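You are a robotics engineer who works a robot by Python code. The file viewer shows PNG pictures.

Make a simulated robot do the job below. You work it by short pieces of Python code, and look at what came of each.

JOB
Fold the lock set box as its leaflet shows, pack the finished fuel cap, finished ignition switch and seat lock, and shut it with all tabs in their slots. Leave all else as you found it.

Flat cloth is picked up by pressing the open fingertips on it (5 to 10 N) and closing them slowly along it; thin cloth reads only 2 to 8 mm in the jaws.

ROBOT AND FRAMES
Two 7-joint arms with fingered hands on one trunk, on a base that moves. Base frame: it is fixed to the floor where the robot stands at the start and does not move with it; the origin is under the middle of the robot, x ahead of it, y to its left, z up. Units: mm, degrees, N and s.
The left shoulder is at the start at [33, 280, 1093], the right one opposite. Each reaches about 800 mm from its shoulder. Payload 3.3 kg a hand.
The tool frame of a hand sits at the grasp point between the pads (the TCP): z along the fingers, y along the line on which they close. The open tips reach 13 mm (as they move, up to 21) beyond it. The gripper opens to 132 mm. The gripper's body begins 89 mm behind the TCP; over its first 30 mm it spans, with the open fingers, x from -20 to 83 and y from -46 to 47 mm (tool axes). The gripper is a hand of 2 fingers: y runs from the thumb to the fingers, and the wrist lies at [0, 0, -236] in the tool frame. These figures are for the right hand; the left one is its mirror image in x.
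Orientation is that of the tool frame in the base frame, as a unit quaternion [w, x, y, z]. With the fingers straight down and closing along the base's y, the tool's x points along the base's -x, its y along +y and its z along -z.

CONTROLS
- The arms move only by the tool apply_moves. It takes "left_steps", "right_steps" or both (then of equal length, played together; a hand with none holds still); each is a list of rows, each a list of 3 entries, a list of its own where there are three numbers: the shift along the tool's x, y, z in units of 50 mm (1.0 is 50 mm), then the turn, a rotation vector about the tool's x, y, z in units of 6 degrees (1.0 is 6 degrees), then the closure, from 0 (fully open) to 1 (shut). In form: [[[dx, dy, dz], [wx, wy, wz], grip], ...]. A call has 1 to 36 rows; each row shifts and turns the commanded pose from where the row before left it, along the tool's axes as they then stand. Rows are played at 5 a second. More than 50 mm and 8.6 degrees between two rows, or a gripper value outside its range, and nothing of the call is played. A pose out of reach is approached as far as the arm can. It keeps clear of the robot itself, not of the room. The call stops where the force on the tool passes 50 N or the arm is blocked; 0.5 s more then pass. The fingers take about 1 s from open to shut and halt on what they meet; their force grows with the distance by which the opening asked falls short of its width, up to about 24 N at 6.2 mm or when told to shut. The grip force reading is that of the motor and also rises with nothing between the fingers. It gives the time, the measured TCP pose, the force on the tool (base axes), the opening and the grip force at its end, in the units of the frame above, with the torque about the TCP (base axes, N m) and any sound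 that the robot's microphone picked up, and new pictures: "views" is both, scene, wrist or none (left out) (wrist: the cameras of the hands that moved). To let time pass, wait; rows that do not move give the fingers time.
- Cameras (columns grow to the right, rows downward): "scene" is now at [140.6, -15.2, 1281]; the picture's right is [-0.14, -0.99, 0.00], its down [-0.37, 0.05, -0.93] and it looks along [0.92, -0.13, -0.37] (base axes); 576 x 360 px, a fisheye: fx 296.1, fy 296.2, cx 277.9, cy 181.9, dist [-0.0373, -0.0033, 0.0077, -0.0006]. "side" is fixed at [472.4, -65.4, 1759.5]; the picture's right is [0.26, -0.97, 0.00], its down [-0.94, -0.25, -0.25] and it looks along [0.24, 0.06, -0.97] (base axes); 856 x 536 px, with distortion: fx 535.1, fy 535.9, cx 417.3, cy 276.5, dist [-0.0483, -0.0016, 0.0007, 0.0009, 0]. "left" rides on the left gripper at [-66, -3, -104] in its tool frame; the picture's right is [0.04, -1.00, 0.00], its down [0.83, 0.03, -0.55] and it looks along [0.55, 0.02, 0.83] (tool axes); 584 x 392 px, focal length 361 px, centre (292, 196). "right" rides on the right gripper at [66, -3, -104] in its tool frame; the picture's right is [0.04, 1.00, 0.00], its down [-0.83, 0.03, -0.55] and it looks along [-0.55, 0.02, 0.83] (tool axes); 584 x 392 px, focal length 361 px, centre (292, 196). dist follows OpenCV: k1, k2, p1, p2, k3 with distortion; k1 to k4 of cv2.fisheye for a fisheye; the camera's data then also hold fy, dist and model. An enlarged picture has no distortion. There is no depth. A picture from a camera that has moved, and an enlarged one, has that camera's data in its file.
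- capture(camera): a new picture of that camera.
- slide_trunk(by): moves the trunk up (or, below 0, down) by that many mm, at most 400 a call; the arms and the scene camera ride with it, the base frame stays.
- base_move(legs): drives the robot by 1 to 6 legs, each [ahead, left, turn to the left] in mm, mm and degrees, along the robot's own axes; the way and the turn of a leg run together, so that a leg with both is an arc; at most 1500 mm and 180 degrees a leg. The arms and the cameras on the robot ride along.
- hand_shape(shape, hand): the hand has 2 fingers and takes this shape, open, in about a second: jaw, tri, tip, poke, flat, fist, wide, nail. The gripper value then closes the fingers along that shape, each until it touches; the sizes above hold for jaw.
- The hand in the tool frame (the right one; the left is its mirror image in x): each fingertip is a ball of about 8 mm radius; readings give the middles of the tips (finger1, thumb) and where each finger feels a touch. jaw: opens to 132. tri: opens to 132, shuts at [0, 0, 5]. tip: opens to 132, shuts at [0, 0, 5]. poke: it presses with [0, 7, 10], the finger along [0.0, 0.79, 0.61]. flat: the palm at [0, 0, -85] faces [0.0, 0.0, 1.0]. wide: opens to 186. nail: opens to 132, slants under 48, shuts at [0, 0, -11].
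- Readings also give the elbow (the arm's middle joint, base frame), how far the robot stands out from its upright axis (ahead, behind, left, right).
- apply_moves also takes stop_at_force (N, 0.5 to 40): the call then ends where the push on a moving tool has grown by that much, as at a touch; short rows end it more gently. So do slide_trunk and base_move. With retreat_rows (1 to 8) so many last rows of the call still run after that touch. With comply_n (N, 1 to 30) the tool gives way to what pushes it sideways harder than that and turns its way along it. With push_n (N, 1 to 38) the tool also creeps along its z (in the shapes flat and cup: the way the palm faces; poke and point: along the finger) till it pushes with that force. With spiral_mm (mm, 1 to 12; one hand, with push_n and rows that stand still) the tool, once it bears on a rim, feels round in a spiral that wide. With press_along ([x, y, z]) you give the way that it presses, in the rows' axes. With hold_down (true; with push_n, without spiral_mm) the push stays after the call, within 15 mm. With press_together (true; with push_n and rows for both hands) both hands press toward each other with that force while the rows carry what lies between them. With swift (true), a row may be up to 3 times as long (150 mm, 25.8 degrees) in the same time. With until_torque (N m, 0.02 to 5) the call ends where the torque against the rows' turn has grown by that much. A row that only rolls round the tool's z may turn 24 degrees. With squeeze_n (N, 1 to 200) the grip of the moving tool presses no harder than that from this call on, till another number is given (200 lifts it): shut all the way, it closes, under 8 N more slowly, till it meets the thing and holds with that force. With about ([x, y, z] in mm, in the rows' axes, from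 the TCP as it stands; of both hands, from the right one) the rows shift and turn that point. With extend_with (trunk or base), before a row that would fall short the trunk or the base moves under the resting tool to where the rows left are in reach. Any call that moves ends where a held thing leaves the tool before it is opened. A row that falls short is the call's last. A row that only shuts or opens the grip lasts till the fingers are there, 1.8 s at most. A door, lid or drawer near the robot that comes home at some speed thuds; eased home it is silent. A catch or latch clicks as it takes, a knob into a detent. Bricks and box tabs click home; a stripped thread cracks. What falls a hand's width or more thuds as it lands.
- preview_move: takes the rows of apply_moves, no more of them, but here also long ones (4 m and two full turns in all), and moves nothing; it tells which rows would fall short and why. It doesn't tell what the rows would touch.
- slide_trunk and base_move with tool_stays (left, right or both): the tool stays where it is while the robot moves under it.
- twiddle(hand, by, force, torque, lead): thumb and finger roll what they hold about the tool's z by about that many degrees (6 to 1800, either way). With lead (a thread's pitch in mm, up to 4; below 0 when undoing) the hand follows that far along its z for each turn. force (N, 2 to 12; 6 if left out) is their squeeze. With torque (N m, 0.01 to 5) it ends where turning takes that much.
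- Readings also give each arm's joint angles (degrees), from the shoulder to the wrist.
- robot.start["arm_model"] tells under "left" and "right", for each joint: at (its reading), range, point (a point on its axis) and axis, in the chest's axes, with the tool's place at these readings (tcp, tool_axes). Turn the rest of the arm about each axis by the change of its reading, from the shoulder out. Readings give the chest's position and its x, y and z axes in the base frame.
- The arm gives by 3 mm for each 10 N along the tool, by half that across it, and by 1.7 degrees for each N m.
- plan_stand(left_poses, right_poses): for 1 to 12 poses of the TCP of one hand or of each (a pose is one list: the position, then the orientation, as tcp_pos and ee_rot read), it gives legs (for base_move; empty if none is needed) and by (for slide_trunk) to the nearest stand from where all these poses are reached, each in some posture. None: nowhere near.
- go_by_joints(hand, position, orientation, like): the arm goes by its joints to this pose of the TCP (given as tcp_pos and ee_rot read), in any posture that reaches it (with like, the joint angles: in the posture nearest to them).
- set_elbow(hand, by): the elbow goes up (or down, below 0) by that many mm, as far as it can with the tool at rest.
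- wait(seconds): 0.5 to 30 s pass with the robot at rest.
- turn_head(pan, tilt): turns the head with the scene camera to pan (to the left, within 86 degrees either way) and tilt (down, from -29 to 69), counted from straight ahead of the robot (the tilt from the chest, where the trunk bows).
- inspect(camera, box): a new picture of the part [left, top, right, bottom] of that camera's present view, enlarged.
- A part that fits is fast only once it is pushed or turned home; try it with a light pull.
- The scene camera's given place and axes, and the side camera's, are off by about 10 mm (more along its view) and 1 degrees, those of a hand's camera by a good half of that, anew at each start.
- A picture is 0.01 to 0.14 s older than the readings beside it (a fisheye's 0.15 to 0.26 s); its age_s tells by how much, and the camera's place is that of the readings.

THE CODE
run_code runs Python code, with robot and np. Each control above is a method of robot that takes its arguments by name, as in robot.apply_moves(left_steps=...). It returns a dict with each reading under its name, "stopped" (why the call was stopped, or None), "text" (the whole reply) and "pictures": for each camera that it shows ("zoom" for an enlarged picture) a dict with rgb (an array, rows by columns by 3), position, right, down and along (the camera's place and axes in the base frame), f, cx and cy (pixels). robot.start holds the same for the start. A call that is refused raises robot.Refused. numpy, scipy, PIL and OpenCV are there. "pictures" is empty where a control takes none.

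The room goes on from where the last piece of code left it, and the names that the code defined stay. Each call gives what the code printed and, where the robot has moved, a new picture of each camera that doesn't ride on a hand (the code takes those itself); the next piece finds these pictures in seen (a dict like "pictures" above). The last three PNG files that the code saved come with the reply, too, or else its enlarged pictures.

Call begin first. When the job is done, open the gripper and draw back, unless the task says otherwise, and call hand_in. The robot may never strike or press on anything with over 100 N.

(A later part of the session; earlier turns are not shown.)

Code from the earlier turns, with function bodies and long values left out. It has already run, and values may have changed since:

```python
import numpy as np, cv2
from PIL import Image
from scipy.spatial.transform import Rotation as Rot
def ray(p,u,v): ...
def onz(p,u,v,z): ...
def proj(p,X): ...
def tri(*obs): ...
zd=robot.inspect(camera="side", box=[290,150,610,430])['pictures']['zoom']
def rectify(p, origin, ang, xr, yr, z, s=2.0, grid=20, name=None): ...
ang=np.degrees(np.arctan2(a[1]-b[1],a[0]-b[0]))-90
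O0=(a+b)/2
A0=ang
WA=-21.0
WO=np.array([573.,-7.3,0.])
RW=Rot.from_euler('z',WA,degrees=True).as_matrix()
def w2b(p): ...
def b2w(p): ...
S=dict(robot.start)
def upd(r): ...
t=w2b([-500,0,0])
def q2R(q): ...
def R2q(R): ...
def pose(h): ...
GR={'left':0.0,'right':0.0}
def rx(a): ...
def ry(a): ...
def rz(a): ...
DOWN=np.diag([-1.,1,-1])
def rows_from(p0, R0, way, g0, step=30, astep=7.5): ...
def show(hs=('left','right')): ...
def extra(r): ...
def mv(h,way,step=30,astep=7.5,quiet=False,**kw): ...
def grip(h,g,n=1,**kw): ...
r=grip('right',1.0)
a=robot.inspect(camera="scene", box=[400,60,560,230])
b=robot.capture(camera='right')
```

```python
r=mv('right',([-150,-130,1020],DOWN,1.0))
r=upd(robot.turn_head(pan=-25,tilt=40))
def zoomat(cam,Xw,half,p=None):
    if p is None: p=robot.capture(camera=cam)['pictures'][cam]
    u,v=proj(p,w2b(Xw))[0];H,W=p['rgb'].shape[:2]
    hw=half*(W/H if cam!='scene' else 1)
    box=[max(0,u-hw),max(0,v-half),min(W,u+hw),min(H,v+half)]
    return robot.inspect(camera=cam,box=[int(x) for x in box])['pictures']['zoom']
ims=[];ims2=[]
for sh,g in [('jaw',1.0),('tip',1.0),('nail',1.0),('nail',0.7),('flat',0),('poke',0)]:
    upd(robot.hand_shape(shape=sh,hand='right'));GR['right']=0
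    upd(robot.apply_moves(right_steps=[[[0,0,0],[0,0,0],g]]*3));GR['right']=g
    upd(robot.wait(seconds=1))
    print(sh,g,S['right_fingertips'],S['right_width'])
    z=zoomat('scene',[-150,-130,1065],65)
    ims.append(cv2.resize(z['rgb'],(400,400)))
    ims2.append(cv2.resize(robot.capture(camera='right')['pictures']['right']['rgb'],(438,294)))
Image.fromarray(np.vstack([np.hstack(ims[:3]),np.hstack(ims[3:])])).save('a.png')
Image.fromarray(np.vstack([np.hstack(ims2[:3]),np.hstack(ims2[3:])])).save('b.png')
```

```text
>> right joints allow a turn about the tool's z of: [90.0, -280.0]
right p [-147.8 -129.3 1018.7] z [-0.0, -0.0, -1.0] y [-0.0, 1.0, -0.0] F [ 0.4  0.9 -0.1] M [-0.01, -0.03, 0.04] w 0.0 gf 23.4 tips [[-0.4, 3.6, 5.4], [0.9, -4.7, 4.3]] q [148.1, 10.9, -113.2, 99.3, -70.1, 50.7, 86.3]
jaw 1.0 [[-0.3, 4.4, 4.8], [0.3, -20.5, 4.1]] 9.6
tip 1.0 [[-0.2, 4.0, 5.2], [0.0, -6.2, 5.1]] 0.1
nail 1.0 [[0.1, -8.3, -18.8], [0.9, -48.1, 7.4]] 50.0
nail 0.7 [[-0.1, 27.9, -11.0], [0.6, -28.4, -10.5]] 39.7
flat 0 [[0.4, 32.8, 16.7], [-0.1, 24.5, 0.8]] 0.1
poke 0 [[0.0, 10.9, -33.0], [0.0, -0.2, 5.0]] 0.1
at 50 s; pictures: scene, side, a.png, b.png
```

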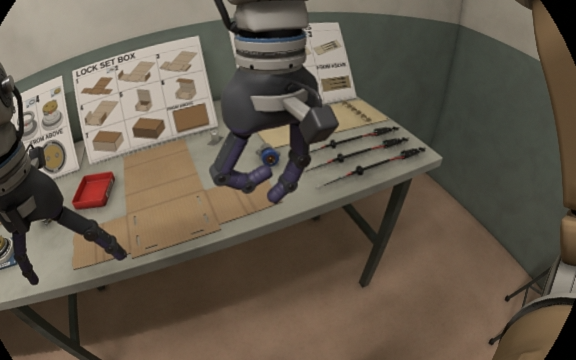

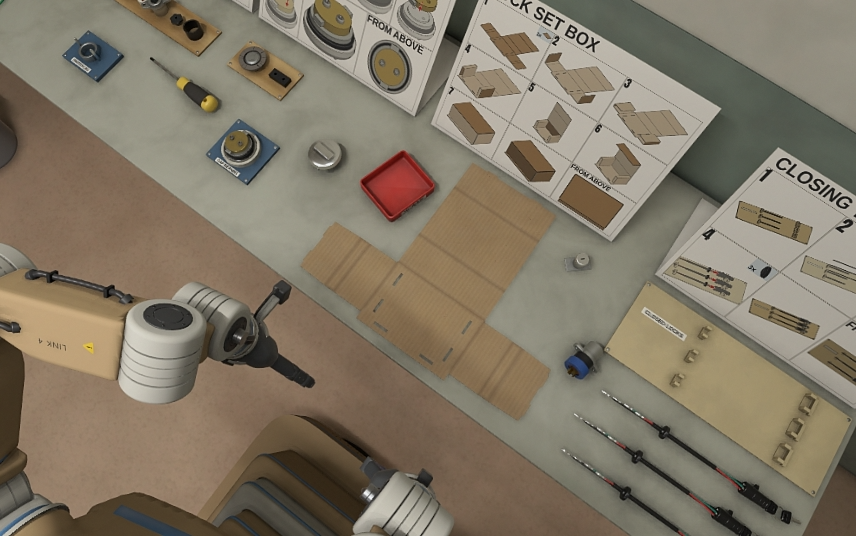

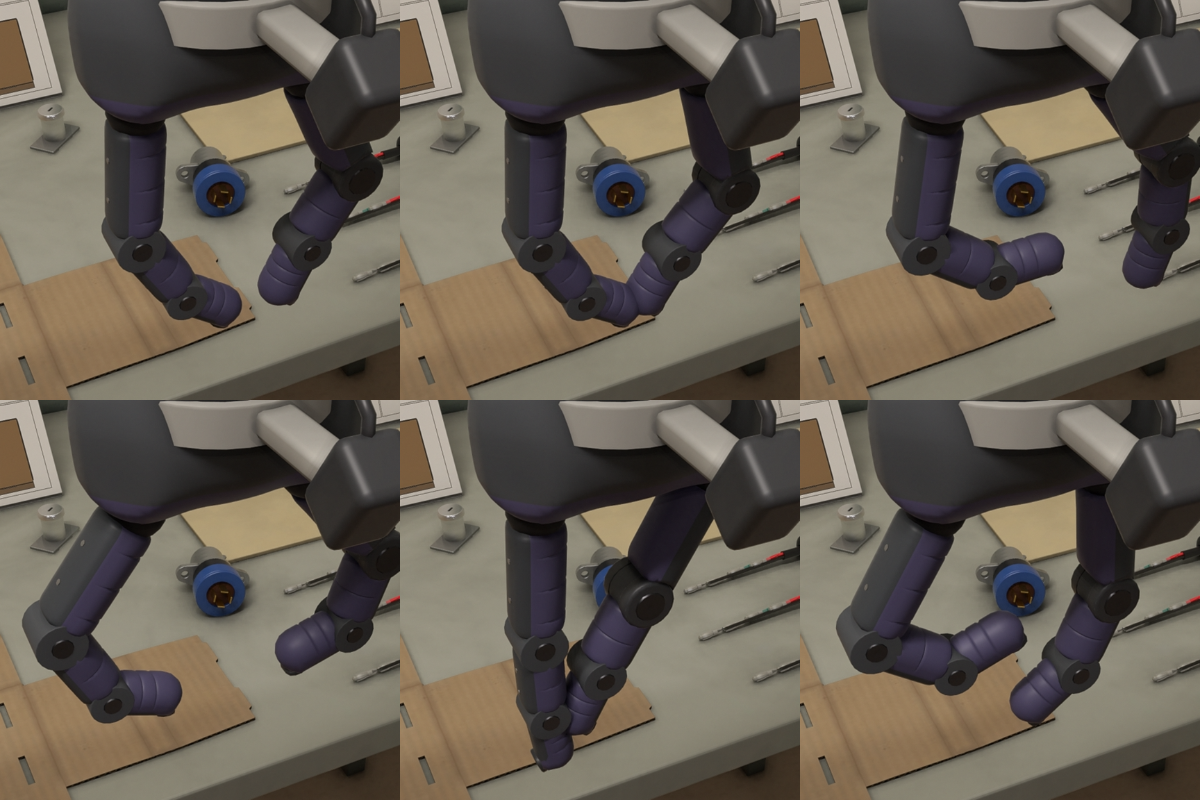

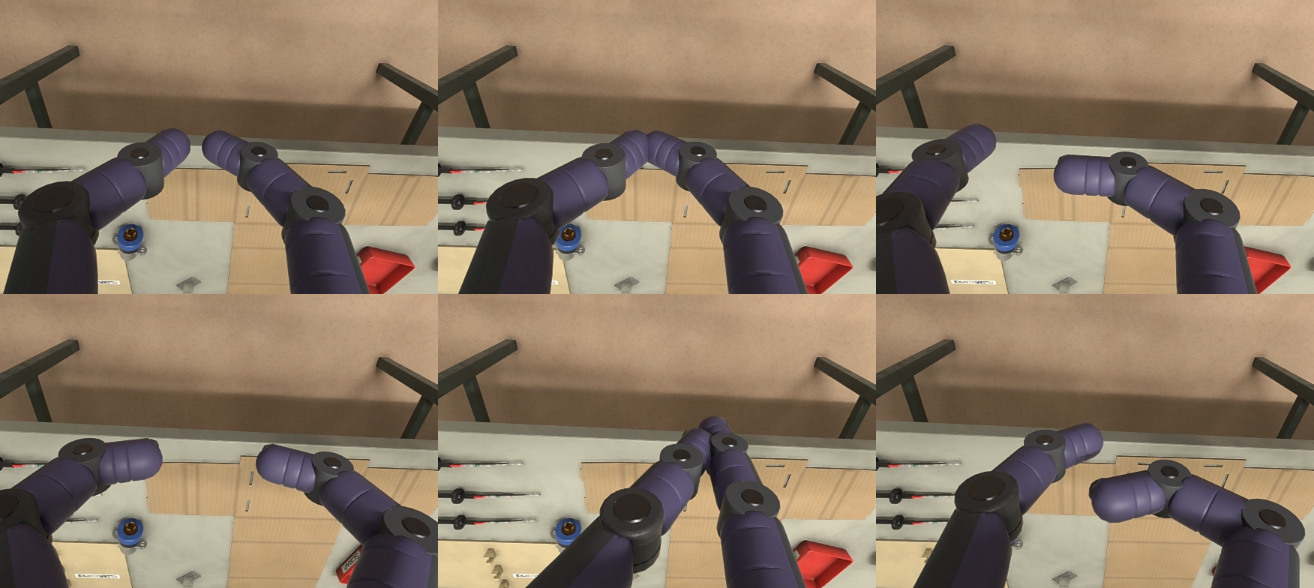

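```python
from scipy.optimize import least_squares
AM=robot.start['arm_model']
def fk_chest(h,q):
    m=AM[h];R=np.eye(3);t=np.zeros(3);pts=[]
    for i in range(7):
        a=np.array(m['axis'][i]);a=a/np.linalg.norm(a);c=np.array(m['point'][i])
        pts.append(R@c+t)
        Ri=Rot.from_rotvec(a*np.radians(q[i]-m['at'][i])).as_matrix()
        t=R@(c-Ri@c)+t;R=R@Ri
    return R@np.array(m['tcp'])+t, R@np.array(m['tool_axes']).T, np.array(pts)
def chest(shift=(0,0,0)):
    return b2w(S['chest position'])+np.array(shift), RW.T@np.array(S['chest axes']).T
def fk(h,q,shift=(0,0,0)):
    c,C=chest(shift);p,R,pts=fk_chest(h,q)
    return c+C@p,C@R,c+pts@C.T
def ik(h,p,R,q0=None,shift=(0,0,0),margin=3,wreg=0.02):
    if q0 is None:q0=S[h+'_joint angles']
    rg=np.array(AM[h]['range']);lo=rg[:,0]+margin;hi=rg[:,1]-margin
    q0=np.clip(np.array(q0,float),lo+.01,hi-.01)
    def f(q):
        pp,RR,_=fk(h,q,shift)
        return np.r_[pp-p,3*np.degrees(Rot.from_matrix(R.T@RR).as_rotvec()),wreg*(q-q0)]
    s=least_squares(f,q0,bounds=(lo,hi),max_nfev=60)
    e=f(s.x)
    return s.x,round(float(np.linalg.norm(e[:3])),1),round(float(np.linalg.norm(e[3:6])/3),1)
for h in('left','right'):
    p,R,pts=fk(h,S[h+'_joint angles']);print(p,pose(h)[0],np.round(R,2).tolist(),pts)
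print(chest())
upd(robot.hand_shape(shape='nail',hand='right'));GR['right']=0
grip('right',0.7,3);upd(robot.wait(seconds=1));show('right')
z=robot.inspect(camera='right',box=[100,170,260,280])
z=zoomat('scene',[-150,-130,1030],30)
```

```text
[-121.8  148.   973.9] [-118.   147.2  971.4] [[-1.0, -0.0, 0.0], [-0.0, 1.0, 0.0], [-0.0, 0.0, -1.0]] [[-467.8  216.1 1092.6]
 [-468.   282.2 1092.5]
 [-401.5  303.  1145.3]
 [-237.3  325.1 1267.4]
 [-163.6  139.1 1267. ]
 [-122.1  147.6 1210.3]
 [-122.   147.7 1155.2]]
[-151.7 -129.6 1021.1] [-147.7 -129.2 1018.6] [[-1.0, -0.0, 0.0], [-0.0, 1.0, 0.0], [-0.0, 0.0, -1.0]] [[-466.7 -212.2 1092.8]
 [-466.5 -278.3 1092.8]
 [-416.6 -294.8 1162.6]
 [-288.3 -307.7 1322.9]
 [-206.5 -126.3 1302.3]
 [-151.9 -129.7 1257.5]
 [-151.9 -129.7 1202.5]]
(array([-483.1,    1.4, 1093. ]), array([[ 1. , -0. ,  0.1],
       [ 0. ,  1. ,  0. ],
       [-0.1,  0. ,  1. ]]))
  >> right joints allow a turn about the tool's z of: [90.0, -280.0]
right p [-147.7 -129.2 1018.6] z [-0.0, -0.0, -1.0] y [-0.0, 1.0, -0.0] F [ 0.3 -0.2  0.3] M [0.02, -0.0, -0.02] w 40.0 gf 0.1 tips [[-0.5, 27.7, -10.5], [0.7, -27.7, -11.0]] q [148.1, 11.0, -113.2, 99.3, -70.1, 50.7, 86.3]
right p [-147.7 -129.2 1018.6] z [-0.0, -0.0, -1.0] y [-0.0, 1.0, -0.0] F [-0.2 -0.2 -0.7] M [0.01, 0.04, -0.01] w 39.9 gf 0.1 tips [[-0.5, 27.7, -10.5], [0.7, -27.7, -11.0]] q [148.1, 11.0, -113.2, 99.3, -70.1, 50.7, 86.3]
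at 55 s; pictures: scene, side, 066_zoom.png, 068_zoom.png
```

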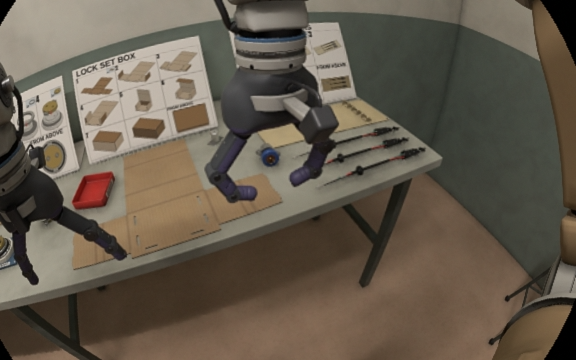

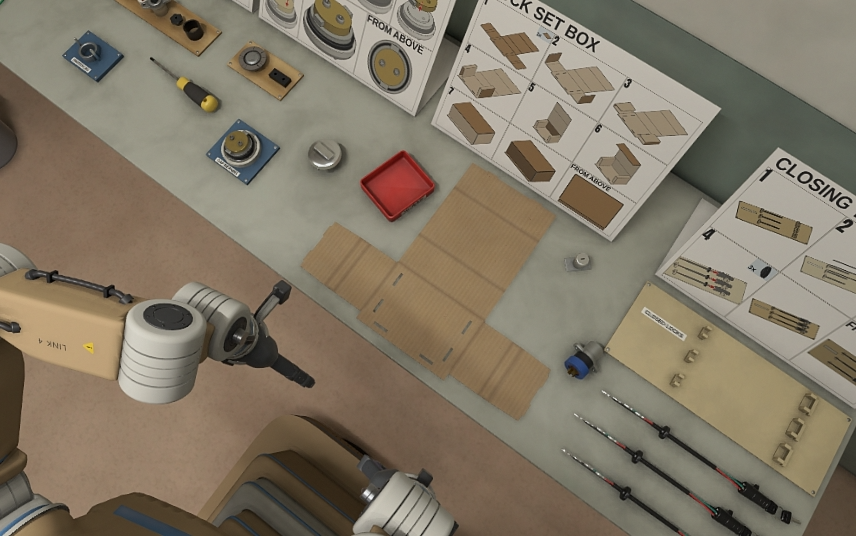

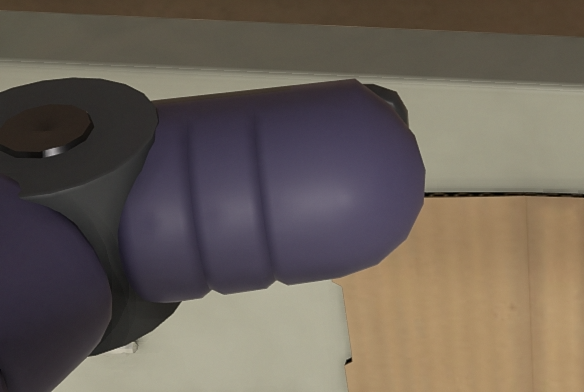

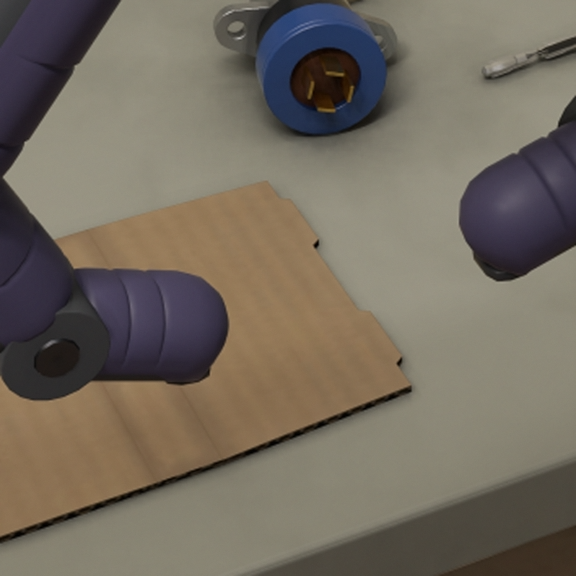

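```python
upd(robot.hand_shape(shape='jaw',hand='right'));GR['right']=0
r=upd(robot.base_move(legs=[[80,0,0]]));extra(r);print(S['robot x, y, heading'],S['stands out'])
r=upd(robot.turn_head(pan=0,tilt=48))
views=[]
def snap(cam):
    p=robot.capture(camera=cam)['pictures'][cam]
    d=dict(p);d['cam']=cam
    if cam in('left','right'):
        d['tcp']=np.array(S[cam+'_tcp_pos']);d['R']=q2R(S[cam+'_ee_rot'])
    return d
mv('left',([-100,260,1000],DOWN,0))
for p,R in [([0,-100,960],DOWN),([-20,0,980],rz(15)@ry(10)@DOWN),([20,-130,930],rx(20)@DOWN),([-30,-40,900],rz(-20)@ry(-5)@DOWN)]:
    print(ik('right',np.array(p,float),R))
    mv('right',(p,R,0));upd(robot.wait(seconds=0.5))
    views.append(snap('right'))
Image.fromarray(np.vstack([np.hstack([v['rgb'] for v in views[:2]]),np.hstack([v['rgb'] for v in views[2:4]])])).save('a.png')
```

```text
[180.5, 145.1, -20.8] [475.0, 309.0, 383.0, 369.0]
  >> left joints allow a turn about the tool's z of: [70.0, -270.0]
left p [-102.1  261.  1002.5] z [0.0, 0.01, -1.0] y [0.0, 1.0, 0.01] F [ 0.3 -0.2 -0.2] M [0.0, 0.0, -0.01] w 131.8 gf 0.1 tips [[-0.2, 73.4, 4.2], [-0.4, -75.9, 5.9]] q [154.2, 33.3, -119.8, 119.0, -73.4, 45.7, -101.4]
(array([ 137. ,   -0.1, -123.6,   81. ,  -64.3,   47.9,   79.3]), 0.0, 0.0)
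  >> right joints allow a turn about the tool's z of: [100.0, -270.0]
right p [  1.8 -99.2 959.9] z [-0.0, -0.0, -1.0] y [-0.0, 1.0, -0.0] F [ 0.2 -0.7  0.5] M [-0.01, 0.01, 0.0] w 132.0 gf 0.1 tips [[-0.3, 74.5, 5.2], [0.0, -74.8, 5.4]] q [136.7, 0.1, -121.8, 81.2, -66.3, 47.2, 78.7]
(array([ 141.8,  -20. , -144. ,   64.7,  -20.5,   76.6,   95.7]), 4.3, 2.9)
  >> right hand out of reach, approached as far as the arm can: row 3 (row 3: the arm would meet the robot's body; short by 25.0 mm and 4.0 degrees) | right joints allow a turn about the tool's z of: [10.0, -270.0]
right p [-10.5 -50.8 971.4] z [-0.09, -0.02, -1.0] y [-0.13, 0.99, -0.0] F [0.2 0.4 0.6] M [0.01, 0.04, 0.01] w 132.0 gf 0.1 tips [[-0.3, 74.5, 5.2], [0.0, -74.8, 5.4]] q [137.2, -13.0, -127.7, 66.3, -66.3, 62.0, 68.7]
(array([ 128.7,   23.6, -120.9,   91.6,  -50.8,   38.1,   77.2]), 0.0, 0.0)
  >> right joints allow a turn about the tool's z of: [100.0, -260.0]
right p [  21.  -133.2  929.3] z [-0.0, 0.34, -0.94] y [0.0, 0.94, 0.34] F [0.2 0.9 0.3] M [-0.02, -0.02, 0.02] w 132.0 gf 0.0 tips [[-0.3, 74.5, 5.2], [0.0, -74.8, 5.4]] q [126.7, 24.9, -116.2, 92.3, -55.8, 35.9, 75.8]
(array([ 127. ,   -6. , -111.4,   87.4,  -68.6,   29.7,  113.3]), 0.0, 0.0)
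  >> right joints allow a turn about the tool's z of: [60.0, -210.0]
right p [-29.5 -38.4 902.3] z [0.08, -0.03, -1.0] y [0.34, 0.94, 0.0] F [-0.1 -0.3 -0.1] M [-0.01, 0.01, 0.02] w 132.0 gf 0.1 tips [[-0.3, 74.5, 5.2], [0.0, -74.8, 5.4]] q [127.9, -5.5, -110.7, 88.7, -68.6, 29.8, 114.0]
at 69 s; pictures: scene, side, a.png
```

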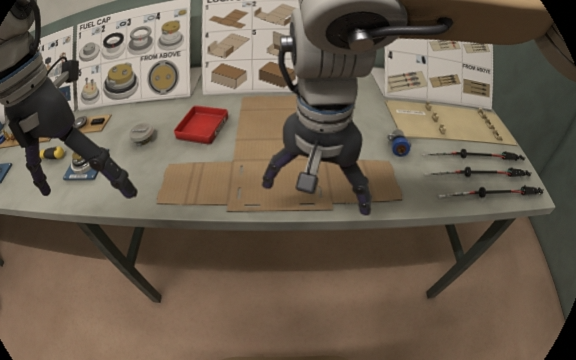

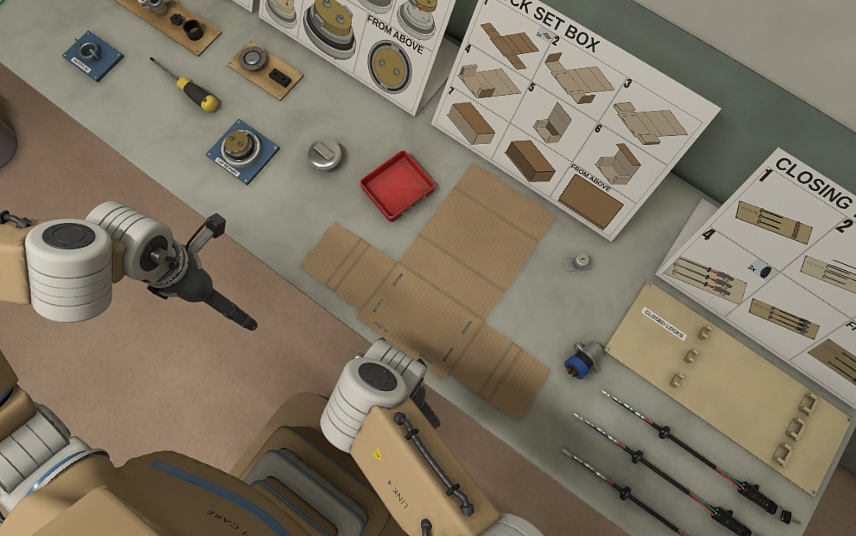

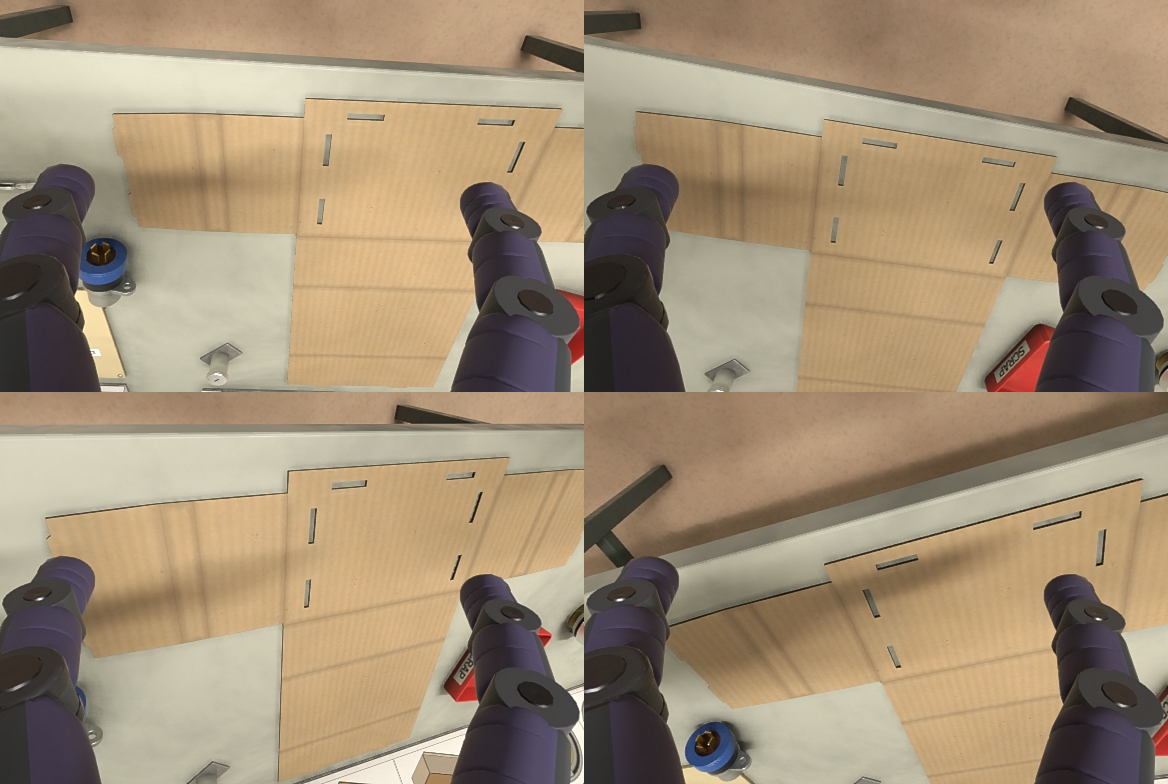

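```python
mv('right',([-10,-60,900],rz(25)@DOWN,0),quiet=True);upd(robot.wait(seconds=0.5));views.append(snap('right'))
mv('right',([-50,-40,900],ry(-30)@DOWN,0),quiet=True);upd(robot.wait(seconds=0.5));views.append(snap('right'))
mv('right',([-90,-280,960],DOWN,0))
DL=rz(180)@DOWN
mv('left',[([-70,200,960],rz(90)@DOWN,0),([-40,150,960],DL,0)])
for p,R in [([0,80,960],DL),([20,110,930],rx(-20)@DL),([-30,40,900],rz(20)@ry(-5)@DL),([-10,60,900],rz(-25)@DL),([-50,40,900],ry(-30)@DL)]:
    mv('left',(p,R,0),quiet=True);upd(robot.wait(seconds=0.5))
    views.append(snap('left'))
mv('left',([-90,280,960],DL,0))
views.append(snap('scene'));views.append(snap('side'))
def slots(p,z=825):
    im=rectify(p,WO,WA,(-40,160),(-130,130),z,s=4,grid=0).astype(float)
    rb=(im[...,0]-im[...,2])/(im[...,0]+im[...,2]+1)
    res={}
    nom={'FL':(12,48),'FR':(12,-48),'L1':(40,75),'L2':(99,75),'R1':(40,-75),'R2':(99,-75)}
    ref=np.median(rb[200:500,400:640]);refv=np.median(im[200:500,400:640,0])
    m=((rb<ref*0.62)|(im[...,0]<refv*0.6)).astype(np.uint8)
    n,lab,st,ce=cv2.connectedComponentsWithStats(m)
    for k,(u,v) in nom.items():
        for i in range(1,n):
            uu=160-ce[i][1]/4;vv=130-ce[i][0]/4
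            if 900<st[i,4]<3500 and np.hypot(uu-u,vv-v)<16:
                res[k]=proj(p,w2b([uu,vv,z]))[0]
    return res
for v in views:
    v['obs']=slots(v);print(v['cam'],{k:b2w(onz(v,*x,825))[:2].round(1).tolist() for k,x in v['obs'].items()})
```

```text
>> right joints allow a turn about the tool's z of: [90.0, -250.0]
right p [ -89.6 -279.2  961.8] z [-0.0, 0.0, -1.0] y [0.0, 1.0, 0.0] F [ 0.3 -0.6 -0.3] M [-0.01, -0.03, 0.03] w 132.0 gf 0.0 tips [[-0.3, 74.5, 5.2], [0.0, -74.8, 5.4]] q [147.8, 39.4, -120.4, 121.2, -75.2, 37.6, 75.9]
  >> left joints allow a turn about the tool's z of: [270.0, -90.0]
left p [-36.4 150.7 958.1] z [-0.01, 0.01, -1.0] y [-0.0, -1.0, -0.01] F [0.3 0.1 0.6] M [-0.0, 0.03, -0.01] w 131.8 gf 0.1 tips [[-0.2, 73.4, 4.2], [-0.4, -75.9, 5.9]] q [137.3, 12.6, -114.5, 98.5, -70.4, 39.9, 83.1]
  >> left joints allow a turn about the tool's z of: [250.0, -90.0]
left p [-89.7 281.9 957.9] z [0.0, -0.0, -1.0] y [-0.01, -1.0, 0.0] F [0.4 0.4 0.4] M [0.03, 0.01, 0.03] w 131.8 gf 0.1 tips [[-0.2, 73.4, 4.2], [-0.4, -75.9, 5.9]] q [147.5, 38.1, -121.3, 121.1, -73.2, 37.2, 76.4]
right {'FL': [23.2, 43.1], 'FR': [23.6, -48.4], 'L1': [49.9, 67.6], 'R1': [50.6, -72.7], 'R2': [106.0, -72.6]}
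right {'FL': [26.3, 50.6], 'FR': [26.6, -42.0], 'L1': [53.1, 75.2], 'L2': [108.7, 75.5], 'R2': [109.6, -66.1]}
right {'FR': [25.7, -56.0], 'R1': [51.7, -79.6], 'R2': [105.6, -79.6]}
right {'FL': [16.3, 49.0], 'FR': [17.0, -40.8], 'L1': [42.3, 72.8], 'R1': [42.1, -64.5], 'R2': [96.9, -64.6]}
right {'FL': [22.0, 45.6], 'FR': [22.4, -43.9], 'L1': [48.1, 69.7], 'L2': [102.1, 70.1], 'R1': [48.7, -67.5], 'R2': [102.9, -67.5]}
right {'FL': [7.0, 45.4], 'FR': [7.2, -41.8], 'L1': [32.5, 68.8], 'L2': [85.2, 69.0], 'R1': [33.1, -64.8]}
left {'L1': [47.3, 88.0], 'L2': [102.6, 88.1]}
left {}
left {'FL': [15.3, 58.9], 'L1': [41.3, 83.0], 'L2': [94.4, 82.7]}
left {'FL': [19.4, 61.3], 'L1': [46.1, 85.3], 'L2': [99.8, 85.4]}
left {'FL': [6.9, 59.1], 'L1': [33.0, 82.9], 'L2': [86.3, 82.9]}
scene {'L1': [41.1, 76.6], 'R1': [44.1, -70.2], 'R2': [102.2, -69.2]}
side {'FL': [10.8, 51.3], 'FR': [11.8, -47.8], 'L1': [39.2, 77.0], 'L2': [96.8, 77.4], 'R1': [40.2, -72.8], 'R2': [99.2, -72.3]}
at 93 s; pictures: scene, side
```

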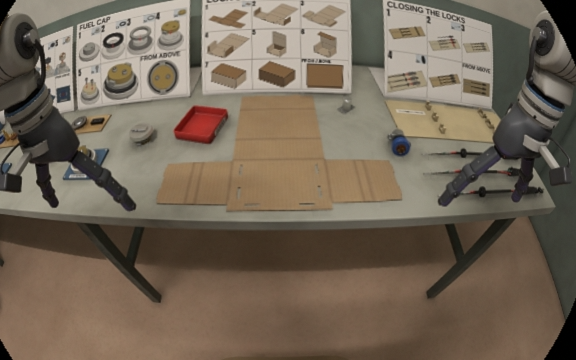

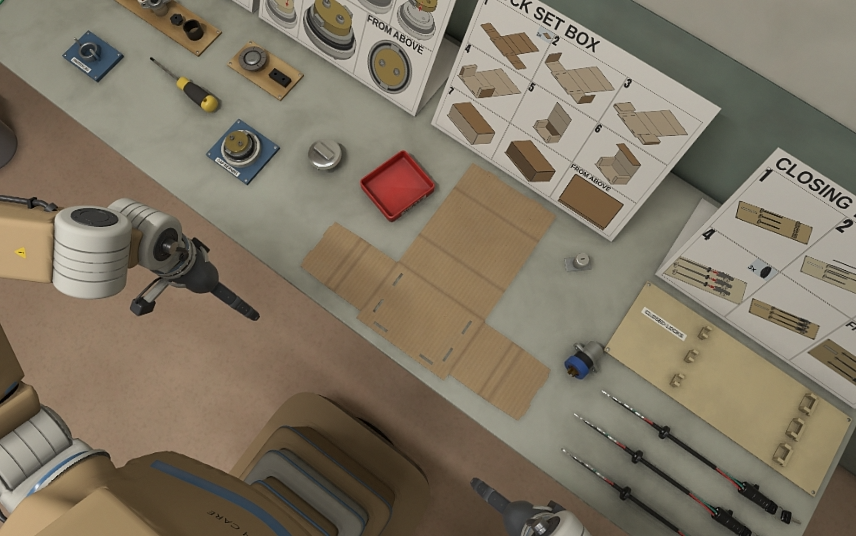

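```python
def slots(p,z=825,tol=22,c0=(0,0)):
    im=rectify(p,WO,WA,(-40,160),(-130,130),z,s=4,grid=0).astype(float)
    rb=(im[...,0]-im[...,2])/(im[...,0]+im[...,2]+1)
    res={}
    nom={'FL':(12,48),'FR':(12,-48),'L1':(40,75),'L2':(99,75),'R1':(40,-75),'R2':(99,-75)}
    ref=np.median(rb[200:500,400:640]);refv=np.median(im[200:500,400:640,0])
    m=((rb<ref*0.62)|(im[...,0]<refv*0.6)).astype(np.uint8)
    n,lab,st,ce=cv2.connectedComponentsWithStats(m)
    for k,(u,v) in nom.items():
        for i in range(1,n):
            uu=160-ce[i][1]/4;vv=130-ce[i][0]/4
            if 900<st[i,4]<3500 and np.hypot(uu-u,vv-v)<tol and max(st[i,2],st[i,3])>90:
                res[k]=proj(p,w2b([uu,vv,z]))[0]
    return res
for v in views:
    v['obs']=slots(v,812);print(v['cam'],{k:b2w(onz(v,*x,812))[:2].round(1).tolist() for k,x in v['obs'].items()})
CAL={c:np.zeros(6) for c in('left','right','side','scene')}
def corr(p,cam=None,cal=None):
    cam=cam or p['cam'];x=(cal or CAL)[cam]
    q=dict(p);M=np.stack([p['right'],p['down'],p['along']],1)
    q['position']=p['position']+M@x[:3]
    M=M@Rot.from_rotvec(np.radians(x[3:])).as_matrix()
    q['right'],q['down'],q['along']=M.T
    return q
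names=['FL','FR','L1','L2','R1','R2'];nom=np.array([(12,48),(12,-48),(40,75),(99,75),(40,-75),(99,-75)],float)
def res(x):
    cal={c:x[13+6*i:19+6*i] for i,c in enumerate(('left','right','side','scene'))}
    P={k:w2b([x[2*i],x[2*i+1],x[12]]) for i,k in enumerate(names)}
    e=[]
    for v in views:
        q=corr(v,cal=cal)
        for k,o in v['obs'].items(): e+=list((proj(q,P[k])[0]-o)/0.7)
    for c in cal: e+=list(cal[c][:3]/(4 if c in('left','right') else 8))+list(cal[c][3:]/(0.5 if c in('left','right') else 0.8))
    return np.array(e)
s=least_squares(res,np.r_[nom.ravel(),815,np.zeros(24)],loss='soft_l1')
print(s.x[:12].reshape(6,2),s.x[12]);print(np.round(s.x[13:].reshape(4,6),2).tolist());print(np.std(res(s.x)),np.abs(res(s.x)).max())
```

```text
right {'FL': [28.0, 51.1], 'FR': [28.5, -45.4], 'L1': [56.0, 76.9], 'R1': [56.9, -71.0], 'R2': [115.3, -70.9]}
right {'FL': [30.9, 56.2], 'FR': [31.3, -41.1], 'L1': [30.9, 56.2], 'L2': [117.5, 82.4], 'R1': [59.8, -66.5], 'R2': [118.4, -66.4]}
right {'FL': [30.2, 46.0], 'FR': [30.2, -48.6], 'L1': [57.8, 71.2], 'L2': [114.2, 71.2], 'R1': [57.9, -73.8], 'R2': [115.3, -73.8]}
right {'FL': [25.1, 53.9], 'FR': [25.7, -42.6], 'L1': [53.0, 79.4], 'R1': [52.8, -68.1], 'R2': [111.7, -68.2]}
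right {'FL': [28.7, 55.4], 'FR': [29.1, -40.5], 'L1': [56.7, 81.2], 'L2': [114.5, 81.7], 'R1': [57.3, -66.0], 'R2': [115.5, -66.0]}
right {'FL': [23.7, 54.2], 'FR': [24.0, -41.8], 'L1': [51.8, 80.1], 'L2': [109.7, 80.2], 'R1': [52.5, -67.0], 'R2': [110.4, -67.1]}
left {'FL': [25.7, 62.9], 'FR': [25.8, -33.9], 'L1': [25.7, 62.9], 'L2': [111.8, 88.4], 'R1': [54.0, -59.4], 'R2': [112.3, -59.6]}
left {'L1': [26.4, 66.0], 'L2': [111.9, 91.9]}
left {'FL': [24.4, 62.2], 'FR': [24.8, -33.5], 'L1': [24.4, 62.2], 'L2': [108.8, 87.7]}
left {'FL': [25.8, 59.5], 'FR': [26.0, -37.6], 'L1': [25.8, 59.5], 'L2': [111.9, 85.3], 'R1': [54.5, -63.6], 'R2': [112.3, -63.5]}
left {'FL': [23.4, 60.9], 'FR': [23.6, -36.1], 'L1': [23.4, 60.9], 'L2': [110.5, 87.1], 'R1': [51.5, -62.0], 'R2': [109.9, -61.6]}
scene {'R1': [55.0, -72.5]}
side {'FL': [12.0, 53.3], 'FR': [12.9, -47.1], 'L1': [40.7, 79.4], 'R1': [41.7, -72.6], 'R2': [101.6, -72.1]}
[[ 23.2  62. ]
 [ 24.9 -38.6]
 [ 24.1  63.4]
 [111.3  89.5]
 [ 54.2 -65. ]
 [113.9 -64.2]] 801.5626525729582
[[1.81, -7.11, -1.7, 0.02, -0.23, -0.65], [-0.14, -5.1, -1.9, 0.6, 0.9, -0.46], [-0.11, -2.63, 7.02, 0.54, -0.0, -0.36], [-4.24, 3.71, 0.37, -0.36, -0.42, 0.06]]
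9.986506579481507 60.298592920197024
at 93 s; pictures: none, as the robot has not moved
```

```python
def slots(p,z=812,tol=22,c0=(14,5)):
    im=rectify(p,WO,WA,(-40,160),(-130,130),z,s=4,grid=0).astype(float)
    rb=(im[...,0]-im[...,2])/(im[...,0]+im[...,2]+1)
    res={}
    nom={'FL':(12,48),'FR':(12,-48),'L1':(40,75),'L2':(99,75),'R1':(40,-75),'R2':(99,-75)}
    ref=np.median(rb[200:500,400:640]);refv=np.median(im[200:500,400:640,0])
    m=((rb<ref*0.62)|(im[...,0]<refv*0.6)).astype(np.uint8)
    n,lab,st,ce=cv2.connectedComponentsWithStats(m)
    for k,(u,v) in nom.items():
        for i in range(1,n):
            uu=160-ce[i][1]/4;vv=130-ce[i][0]/4
            if 900<st[i,4]<3500 and np.hypot(uu-u-c0[0],vv-v-c0[1])<tol and (st[i,2] if k[0]=='F' else st[i,3])>90:
                res[k]=proj(p,w2b([uu,vv,z]))[0]
    return res
for v in views: v['obs']=slots(v)
s=least_squares(res,np.r_[nom.ravel(),815,np.zeros(24)],loss='soft_l1')
print(s.x[:12].reshape(6,2),s.x[12]);print(np.round(s.x[13:].reshape(4,6),2).tolist());print(np.std(res(s.x)),np.abs(res(s.x)).max())
grip('right',1.0,3);upd(robot.wait(seconds=1.5))
mv('right',([60,-275,850],DOWN,1.0))
r=mv('right',([60,-275,805],DOWN,1.0),step=2,stop_at_force=2.0);print(r['text'])
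```

```text
[[ 23.2  62. ]
 [ 24.6 -38.2]
 [ 52.2  88.9]
 [111.6  89.3]
 [ 53.8 -64.6]
 [113.9 -64.1]] 801.4420467487356
[[-0.15, -8.65, -0.91, -0.29, 0.12, -0.58], [1.77, -3.92, -3.09, 0.88, 0.55, -0.13], [-0.17, -2.92, 3.18, 0.57, -0.01, -0.11], [-4.4, 3.89, 0.37, -0.37, -0.43, 0.06]]
1.2673247306105984 4.295478020767405
  >> right joints allow a turn about the tool's z of: [90.0, -250.0]
right p [ -89.  -280.2  960.9] z [0.0, 0.0, -1.0] y [0.0, 1.0, 0.0] F [-1.2 -0.4  0.4] M [-0.02, 0.02, 0.05] w 0.0 gf 24.6 tips [[0.1, 3.9, 5.1], [0.0, -7.1, 4.3]] q [147.7, 39.3, -120.4, 121.2, -75.2, 37.5, 76.0]
  >> right joints allow a turn about the tool's z of: [120.0, -230.0]
right p [  59.5 -273.9  850.7] z [0.0, 0.0, -1.0] y [-0.0, 1.0, 0.0] F [-0.2  0.7 -0.3] M [-0.01, 0.03, -0.01] w 0.0 gf 23.5 tips [[0.1, 3.9, 5.1], [0.0, -7.1, 4.3]] q [121.1, 21.8, -129.9, 79.0, -66.1, 30.2, 54.8]
  >> right joints allow a turn about the tool's z of: [120.0, -230.0] | stopped in row 20 (right hand): the force on the tool changed by as much as was asked; the commanded pose now lies on the row's line, as far along as the tool got
STOPPED stopped in row 20 (right hand): the force on the tool changed by as much as was asked; the commanded pose now lies on the row's line, as far along as the tool got
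right p [  60.7 -273.8  813. ] z [0.0, 0.0, -1.0] y [-0.0, 1.0, 0.0] F [ 0.8 -1.2 -0.4] M [-0.0, 0.01, -0.02] w 0.0 gf 24.3 tips [[0.1, 3.9, 5.1], [0.0, -7.1, 4.3]] q [115.0, 22.7, -127.5, 78.0, -65.3, 24.9, 54.6]
time_s: 106.7
left_tcp_pos: [590.4, 288.0, 957.7]
left_ee_rot: [0.002, 0.983, -0.186, 0.0]
left_force: [0.6, -0.2, 0.4]
left_moment: [-0.02, -0.03, 0.0]
left_width: 131.8
left_grip_force: 0.0
left_shape: jaw
left_fingertips: [[-0.2, 73.4, 4.2], [-0.4, -75.9, 5.9]]
left_joint angles: [147.2, 38.1, -121.3, 121.5, -73.0, 36.7, 76.8]
left_elbow: [511.7, 490.1, 1283.5]
right_tcp_pos: [531.5, -284.7, 813.0]
right_ee_rot: [0.0, 0.182, 0.983, 0.0]
right_force: [0.3, -1.4, -0.4]
right_moment: [0.0, 0.01, -0.02]
right_width: 0.0
right_grip_force: 24.3
right_shape: jaw
right_fingertips: [[0.1, 3.9, 5.1], [0.0, -7.1, 4.3]]
right_joint angles: [115.0, 22.7, -127.5, 78.0, -65.3, 24.9, 54.6]
right_elbow: [328.3, -304.2, 1178.9]
right joints allow a turn about the tool's z of: [120.0, -230.0]
trunk travel left (down, up): [-377.0, 384.0]
robot x, y, heading: [180.2, 145.2, -20.8]
stands out: [529.0, 309.0, 512.0, 448.0]
chest position: [197.3, 141.0, 1093.8]
chest axes: [[0.933, -0.3536, -0.0666], [0.3543, 0.9351, -0.0002], [0.0624, -0.0234, 0.9978]]
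head pan, tilt: [0.0, 48.0]
stopped in row 20 (right hand): the force on the tool changed by as much as was asked; the commanded pose now lies on the row's line, as far along as the tool got
at 107 s; pictures: scene, side
```

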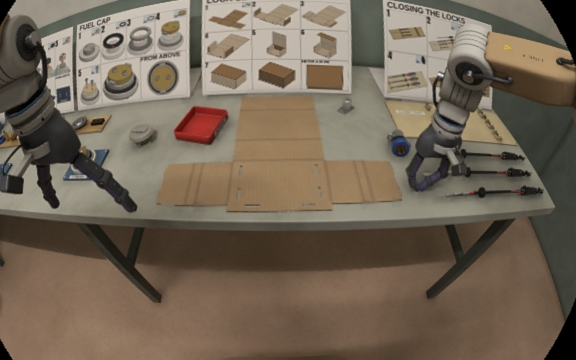

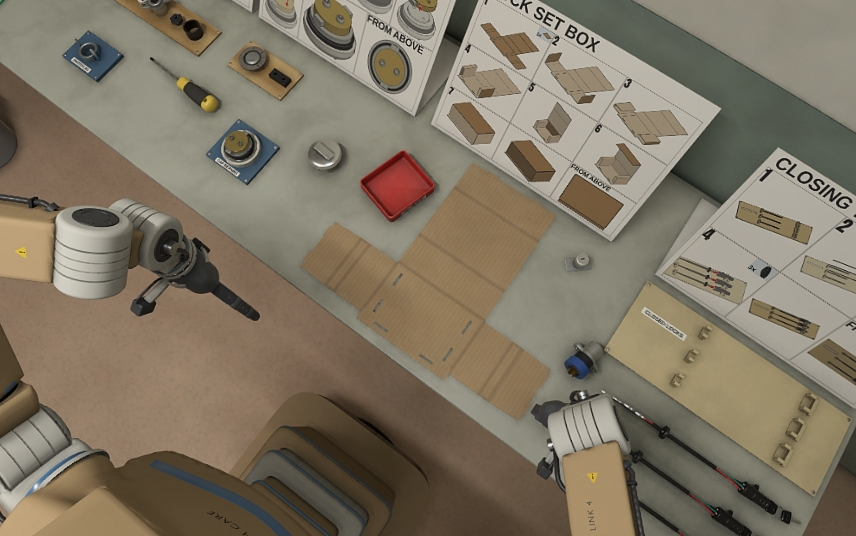

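```python
r=grip('right',1.0,6,push_n=3)
print([l for l in r['text'].split('\n') if 'mean' in l or 'touch' in l])
mv('right',[([60,-275,870],DOWN,1.0),([-60,-280,930],DOWN,1.0)])
def res2(x): return np.r_[res(x),(x[12]-801.5)/0.3]
s=least_squares(res2,s.x,loss='soft_l1')
for i,c in enumerate(('left','right','side','scene')): CAL[c]=s.x[13+6*i:19+6*i].copy()
print(s.x[:12].reshape(6,2),s.x[12]);print({c:np.round(v,2).tolist() for c,v in CAL.items()})
def cam(c): return corr(snap(c))
def zoom(c,Xw,half,name=None):
    p=cam(c);u,v=proj(p,w2b(Xw))[0];H,W=p['rgb'].shape[:2]
    hw=half*(W/H if c!='scene' else 1)
    box=[int(x) for x in [max(0,u-hw),max(0,v-half),min(W,u+hw),min(H,v+half)]]
    z=dict(robot.inspect(camera=c,box=box)['pictures']['zoom'])
    # same mount correction as the full picture
    p0=snap(c);M0=np.stack([p0['right'],p0['down'],p0['along']],1);M1=np.stack([p['right'],p['down'],p['along']],1)
    D=M1@np.linalg.inv(M0)
    for k in('right','down','along'): z[k]=D@z[k]
    z['position']=z['position']+p['position']-p0['position'];z['cam']=c
    if name: Image.fromarray(z['rgb']).save(name)
    return z
z=zoom('side',[190,10,800],150)
im=rectify(z,WO,WA,(-40,440),(-320,320),803,s=2,name='rect.png')
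```

```text
>> right joints allow a turn about the tool's z of: [120.0, -230.0]
right p [  60.8 -273.8  812.9] z [0.0, 0.0, -1.0] y [-0.0, 1.0, 0.0] F [-1.1  0.1  3.4] M [-0.07, -0.03, 0.01] w 0.0 gf 24.2 tips [[0.1, 3.9, 5.1], [0.0, -7.1, 4.3]] q [114.9, 22.6, -127.5, 77.9, -65.3, 24.9, 54.5]
['left_mean force: [-0.06, -0.13, 0.2]', 'right_mean force: [-1.0, -0.26, 2.86]']
  >> right joints allow a turn about the tool's z of: [100.0, -250.0]
right p [ -61.9 -279.9  930.2] z [-0.0, 0.0, -1.0] y [-0.0, 1.0, 0.0] F [-0.  -0.2  0. ] M [-0.03, -0.01, 0.03] w 0.0 gf 24.4 tips [[0.1, 3.9, 5.1], [0.0, -7.1, 4.3]] q [140.3, 37.7, -121.8, 116.2, -73.6, 31.4, 73.1]
[[ 23.3  62. ]
 [ 24.6 -38.2]
 [ 52.2  88.9]
 [111.6  89.3]
 [ 53.8 -64.6]
 [113.9 -64.1]] 801.4853102983428
{'left': [-0.14, -8.62, -0.94, -0.29, 0.12, -0.58], 'right': [1.75, -3.87, -3.12, 0.89, 0.55, -0.13], 'side': [-0.17, -2.93, 3.13, 0.57, -0.01, -0.11], 'scene': [-4.39, 3.88, 0.37, -0.37, -0.43, 0.06]}
at 111 s; pictures: scene, side, rect.png
```

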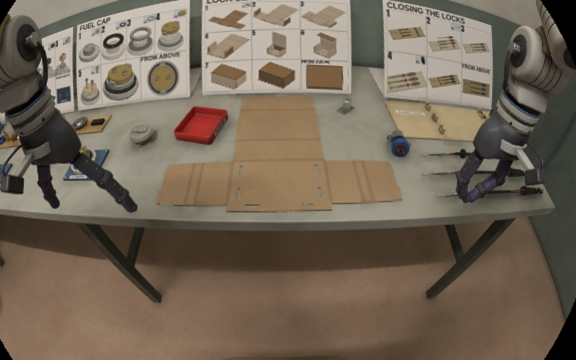

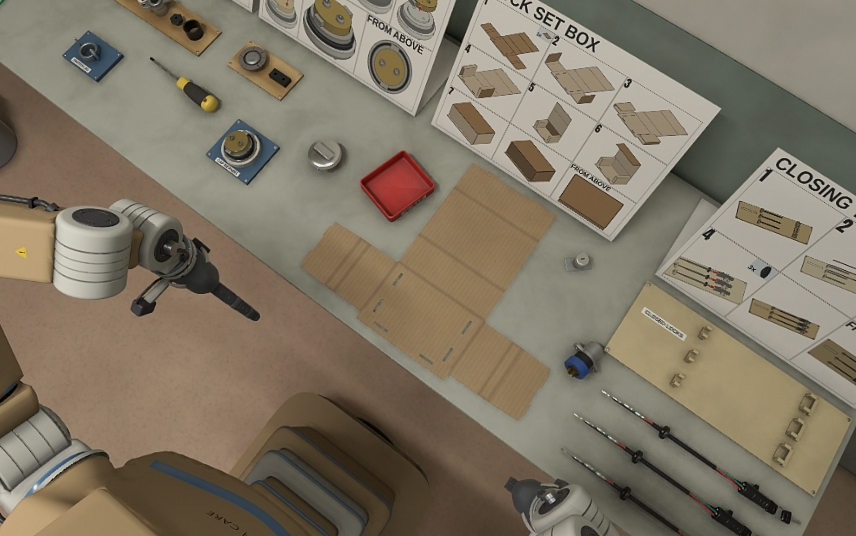

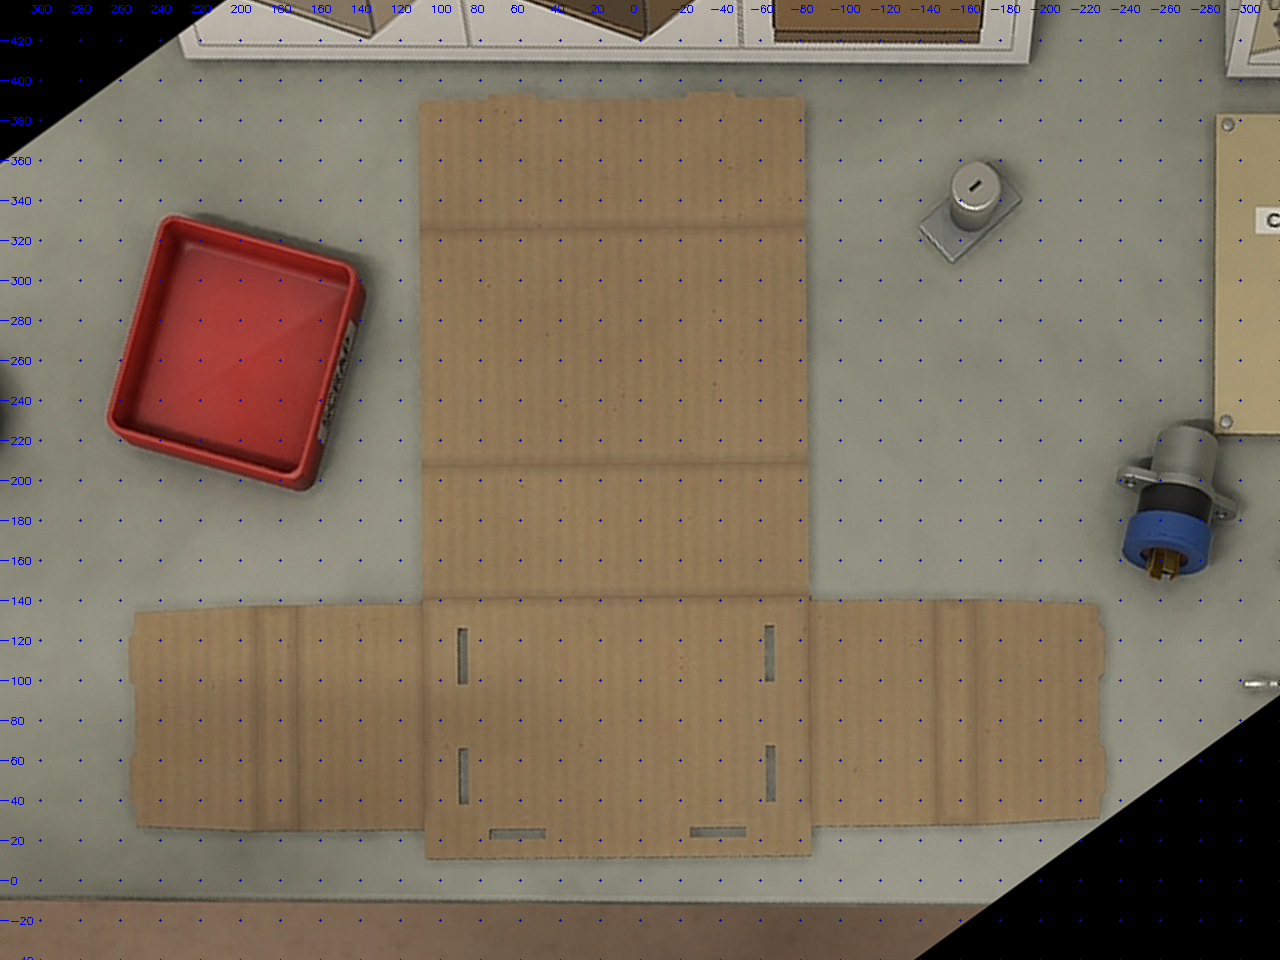

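```python
def frame(z,y):
    z=np.array(z,float);z/=np.linalg.norm(z);y=np.array(y,float);y=y-z*(y@z);y/=np.linalg.norm(y)
    return np.stack([np.cross(y,z),y,z],1)
rng=np.random.default_rng(0)
def ikall(h,p,R,shift=(0,0,0),n=12):
    rg=np.array(AM[h]['range']);out=[]
    for i in range(n):
        q0=rg.mean(1)+(rng.random(7)-.5)*(rg[:,1]-rg[:,0])*0.7
        q,e,a=ik(h,np.array(p,float),R,q0,shift,wreg=0.002)
        if e<1 and a<.5:
            mg=np.min(np.minimum(q-rg[:,0],rg[:,1]-q))
            out.append((mg,q))
    out.sort(key=lambda x:-x[0]);return out
HZ=frame([1,0,0],[0,0,1])
for sh in [(0,0,0),(-60,0,0),(-60,0,-100),(-100,0,-100)]:
    print('shift',sh)
    for nm,h,p,R in [('lift','right',[-45,-210,757],HZ),('lift2','right',[-45,-100,850],frame([1,0,0],[0,1,0])),('hold','left',[25,-152,814],rx(-40)@rz(-90)@DL),('hold2','left',[25,-152,814],rx(-40)@ry(-20)@rz(-90)@DL)]:
        o=ikall(h,p,R,sh,8)
        print(nm,[(round(m),q.round().tolist(),fk(h,q,sh)[2][3].round().tolist()) for m,q in o[:2]])
```

```text
shift (0, 0, 0)
lift [(30, [-28.0, 7.0, -25.0, 112.0, 26.0, 12.0, -3.0], [-519.0, -299.0, 834.0]), (11, [-33.0, -12.0, -3.0, 112.0, -5.0, 14.0, -13.0], [-535.0, -213.0, 850.0])]
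lift2 [(23, [-12.0, 3.0, -62.0, 121.0, 60.0, 0.0, -113.0], [-452.0, -269.0, 809.0]), (18, [-7.0, 5.0, -67.0, 120.0, 66.0, -1.0, -112.0], [-432.0, -278.0, 805.0])]
hold [(11, [89.0, -12.0, -94.0, 50.0, -48.0, 17.0, -23.0], [-111.0, 198.0, 1071.0]), (11, [99.0, -12.0, -119.0, 58.0, -23.0, 26.0, 1.0], [-110.0, 199.0, 1108.0])]
hold2 [(18, [78.0, -5.0, -82.0, 77.0, -49.0, -27.0, -20.0], [-111.0, 234.0, 1021.0]), (18, [85.0, -5.0, -93.0, 78.0, -43.0, -21.0, -11.0], [-105.0, 233.0, 1051.0])]
shift (-60, 0, 0)
lift [(26, [-19.0, 3.0, -20.0, 106.0, 20.0, 7.0, -3.0], [-532.0, -281.0, 815.0]), (15, [6.0, 27.0, -69.0, 101.0, 69.0, -6.0, 17.0], [-425.0, -383.0, 823.0])]
lift2 [(16, [5.0, 5.0, -66.0, 113.0, 68.0, -10.0, -106.0], [-429.0, -277.0, 802.0]), (14, [7.0, 6.0, -68.0, 112.0, 70.0, -11.0, -105.0], [-421.0, -281.0, 803.0])]
hold []
hold2 [(14, [83.0, -9.0, -87.0, 58.0, -43.0, -12.0, -26.0], [-171.0, 211.0, 1045.0]), (14, [86.0, -9.0, -93.0, 59.0, -40.0, -9.0, -20.0], [-169.0, 211.0, 1056.0])]
shift (-60, 0, -100)
lift [(18, [2.0, 27.0, -59.0, 126.0, 64.0, -16.0, -5.0], [-440.0, -386.0, 724.0]), (16, [-17.0, 7.0, -27.0, 128.0, 28.0, -13.0, -11.0], [-527.0, -297.0, 714.0])]
lift2 [(13, [4.0, -7.0, -60.0, 131.0, 67.0, -19.0, -134.0], [-430.0, -217.0, 708.0]), (11, [8.0, -5.0, -64.0, 130.0, 73.0, -20.0, -133.0], [-411.0, -227.0, 708.0])]
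hold []
hold2 [(14, [100.0, -9.0, -89.0, 62.0, -49.0, -3.0, -11.0], [-168.0, 212.0, 1024.0]), (14, [97.0, -9.0, -84.0, 61.0, -53.0, -6.0, -15.0], [-167.0, 211.0, 1013.0])]
shift (-100, 0, -100)
lift [(23, [-4.0, 15.0, -36.0, 121.0, 40.0, -17.0, -5.0], [-502.0, -334.0, 708.0]), (22, [-11.0, 1.0, -20.0, 122.0, 20.0, -15.0, -10.0], [-536.0, -271.0, 706.0])]
lift2 [(12, [16.0, -3.0, -60.0, 123.0, 72.0, -26.0, -126.0], [-414.0, -234.0, 714.0]), (12, [16.0, -3.0, -60.0, 123.0, 72.0, -26.0, -126.0], [-413.0, -235.0, 715.0])]
hold []
hold2 [(8, [104.0, -15.0, -104.0, 47.0, -39.0, 13.0, -8.0], [-219.0, 184.0, 1038.0]), (8, [105.0, -15.0, -107.0, 47.0, -37.0, 14.0, -6.0], [-219.0, 184.0, 1041.0])]
at 111 s; pictures: none, as the robot has not moved
```

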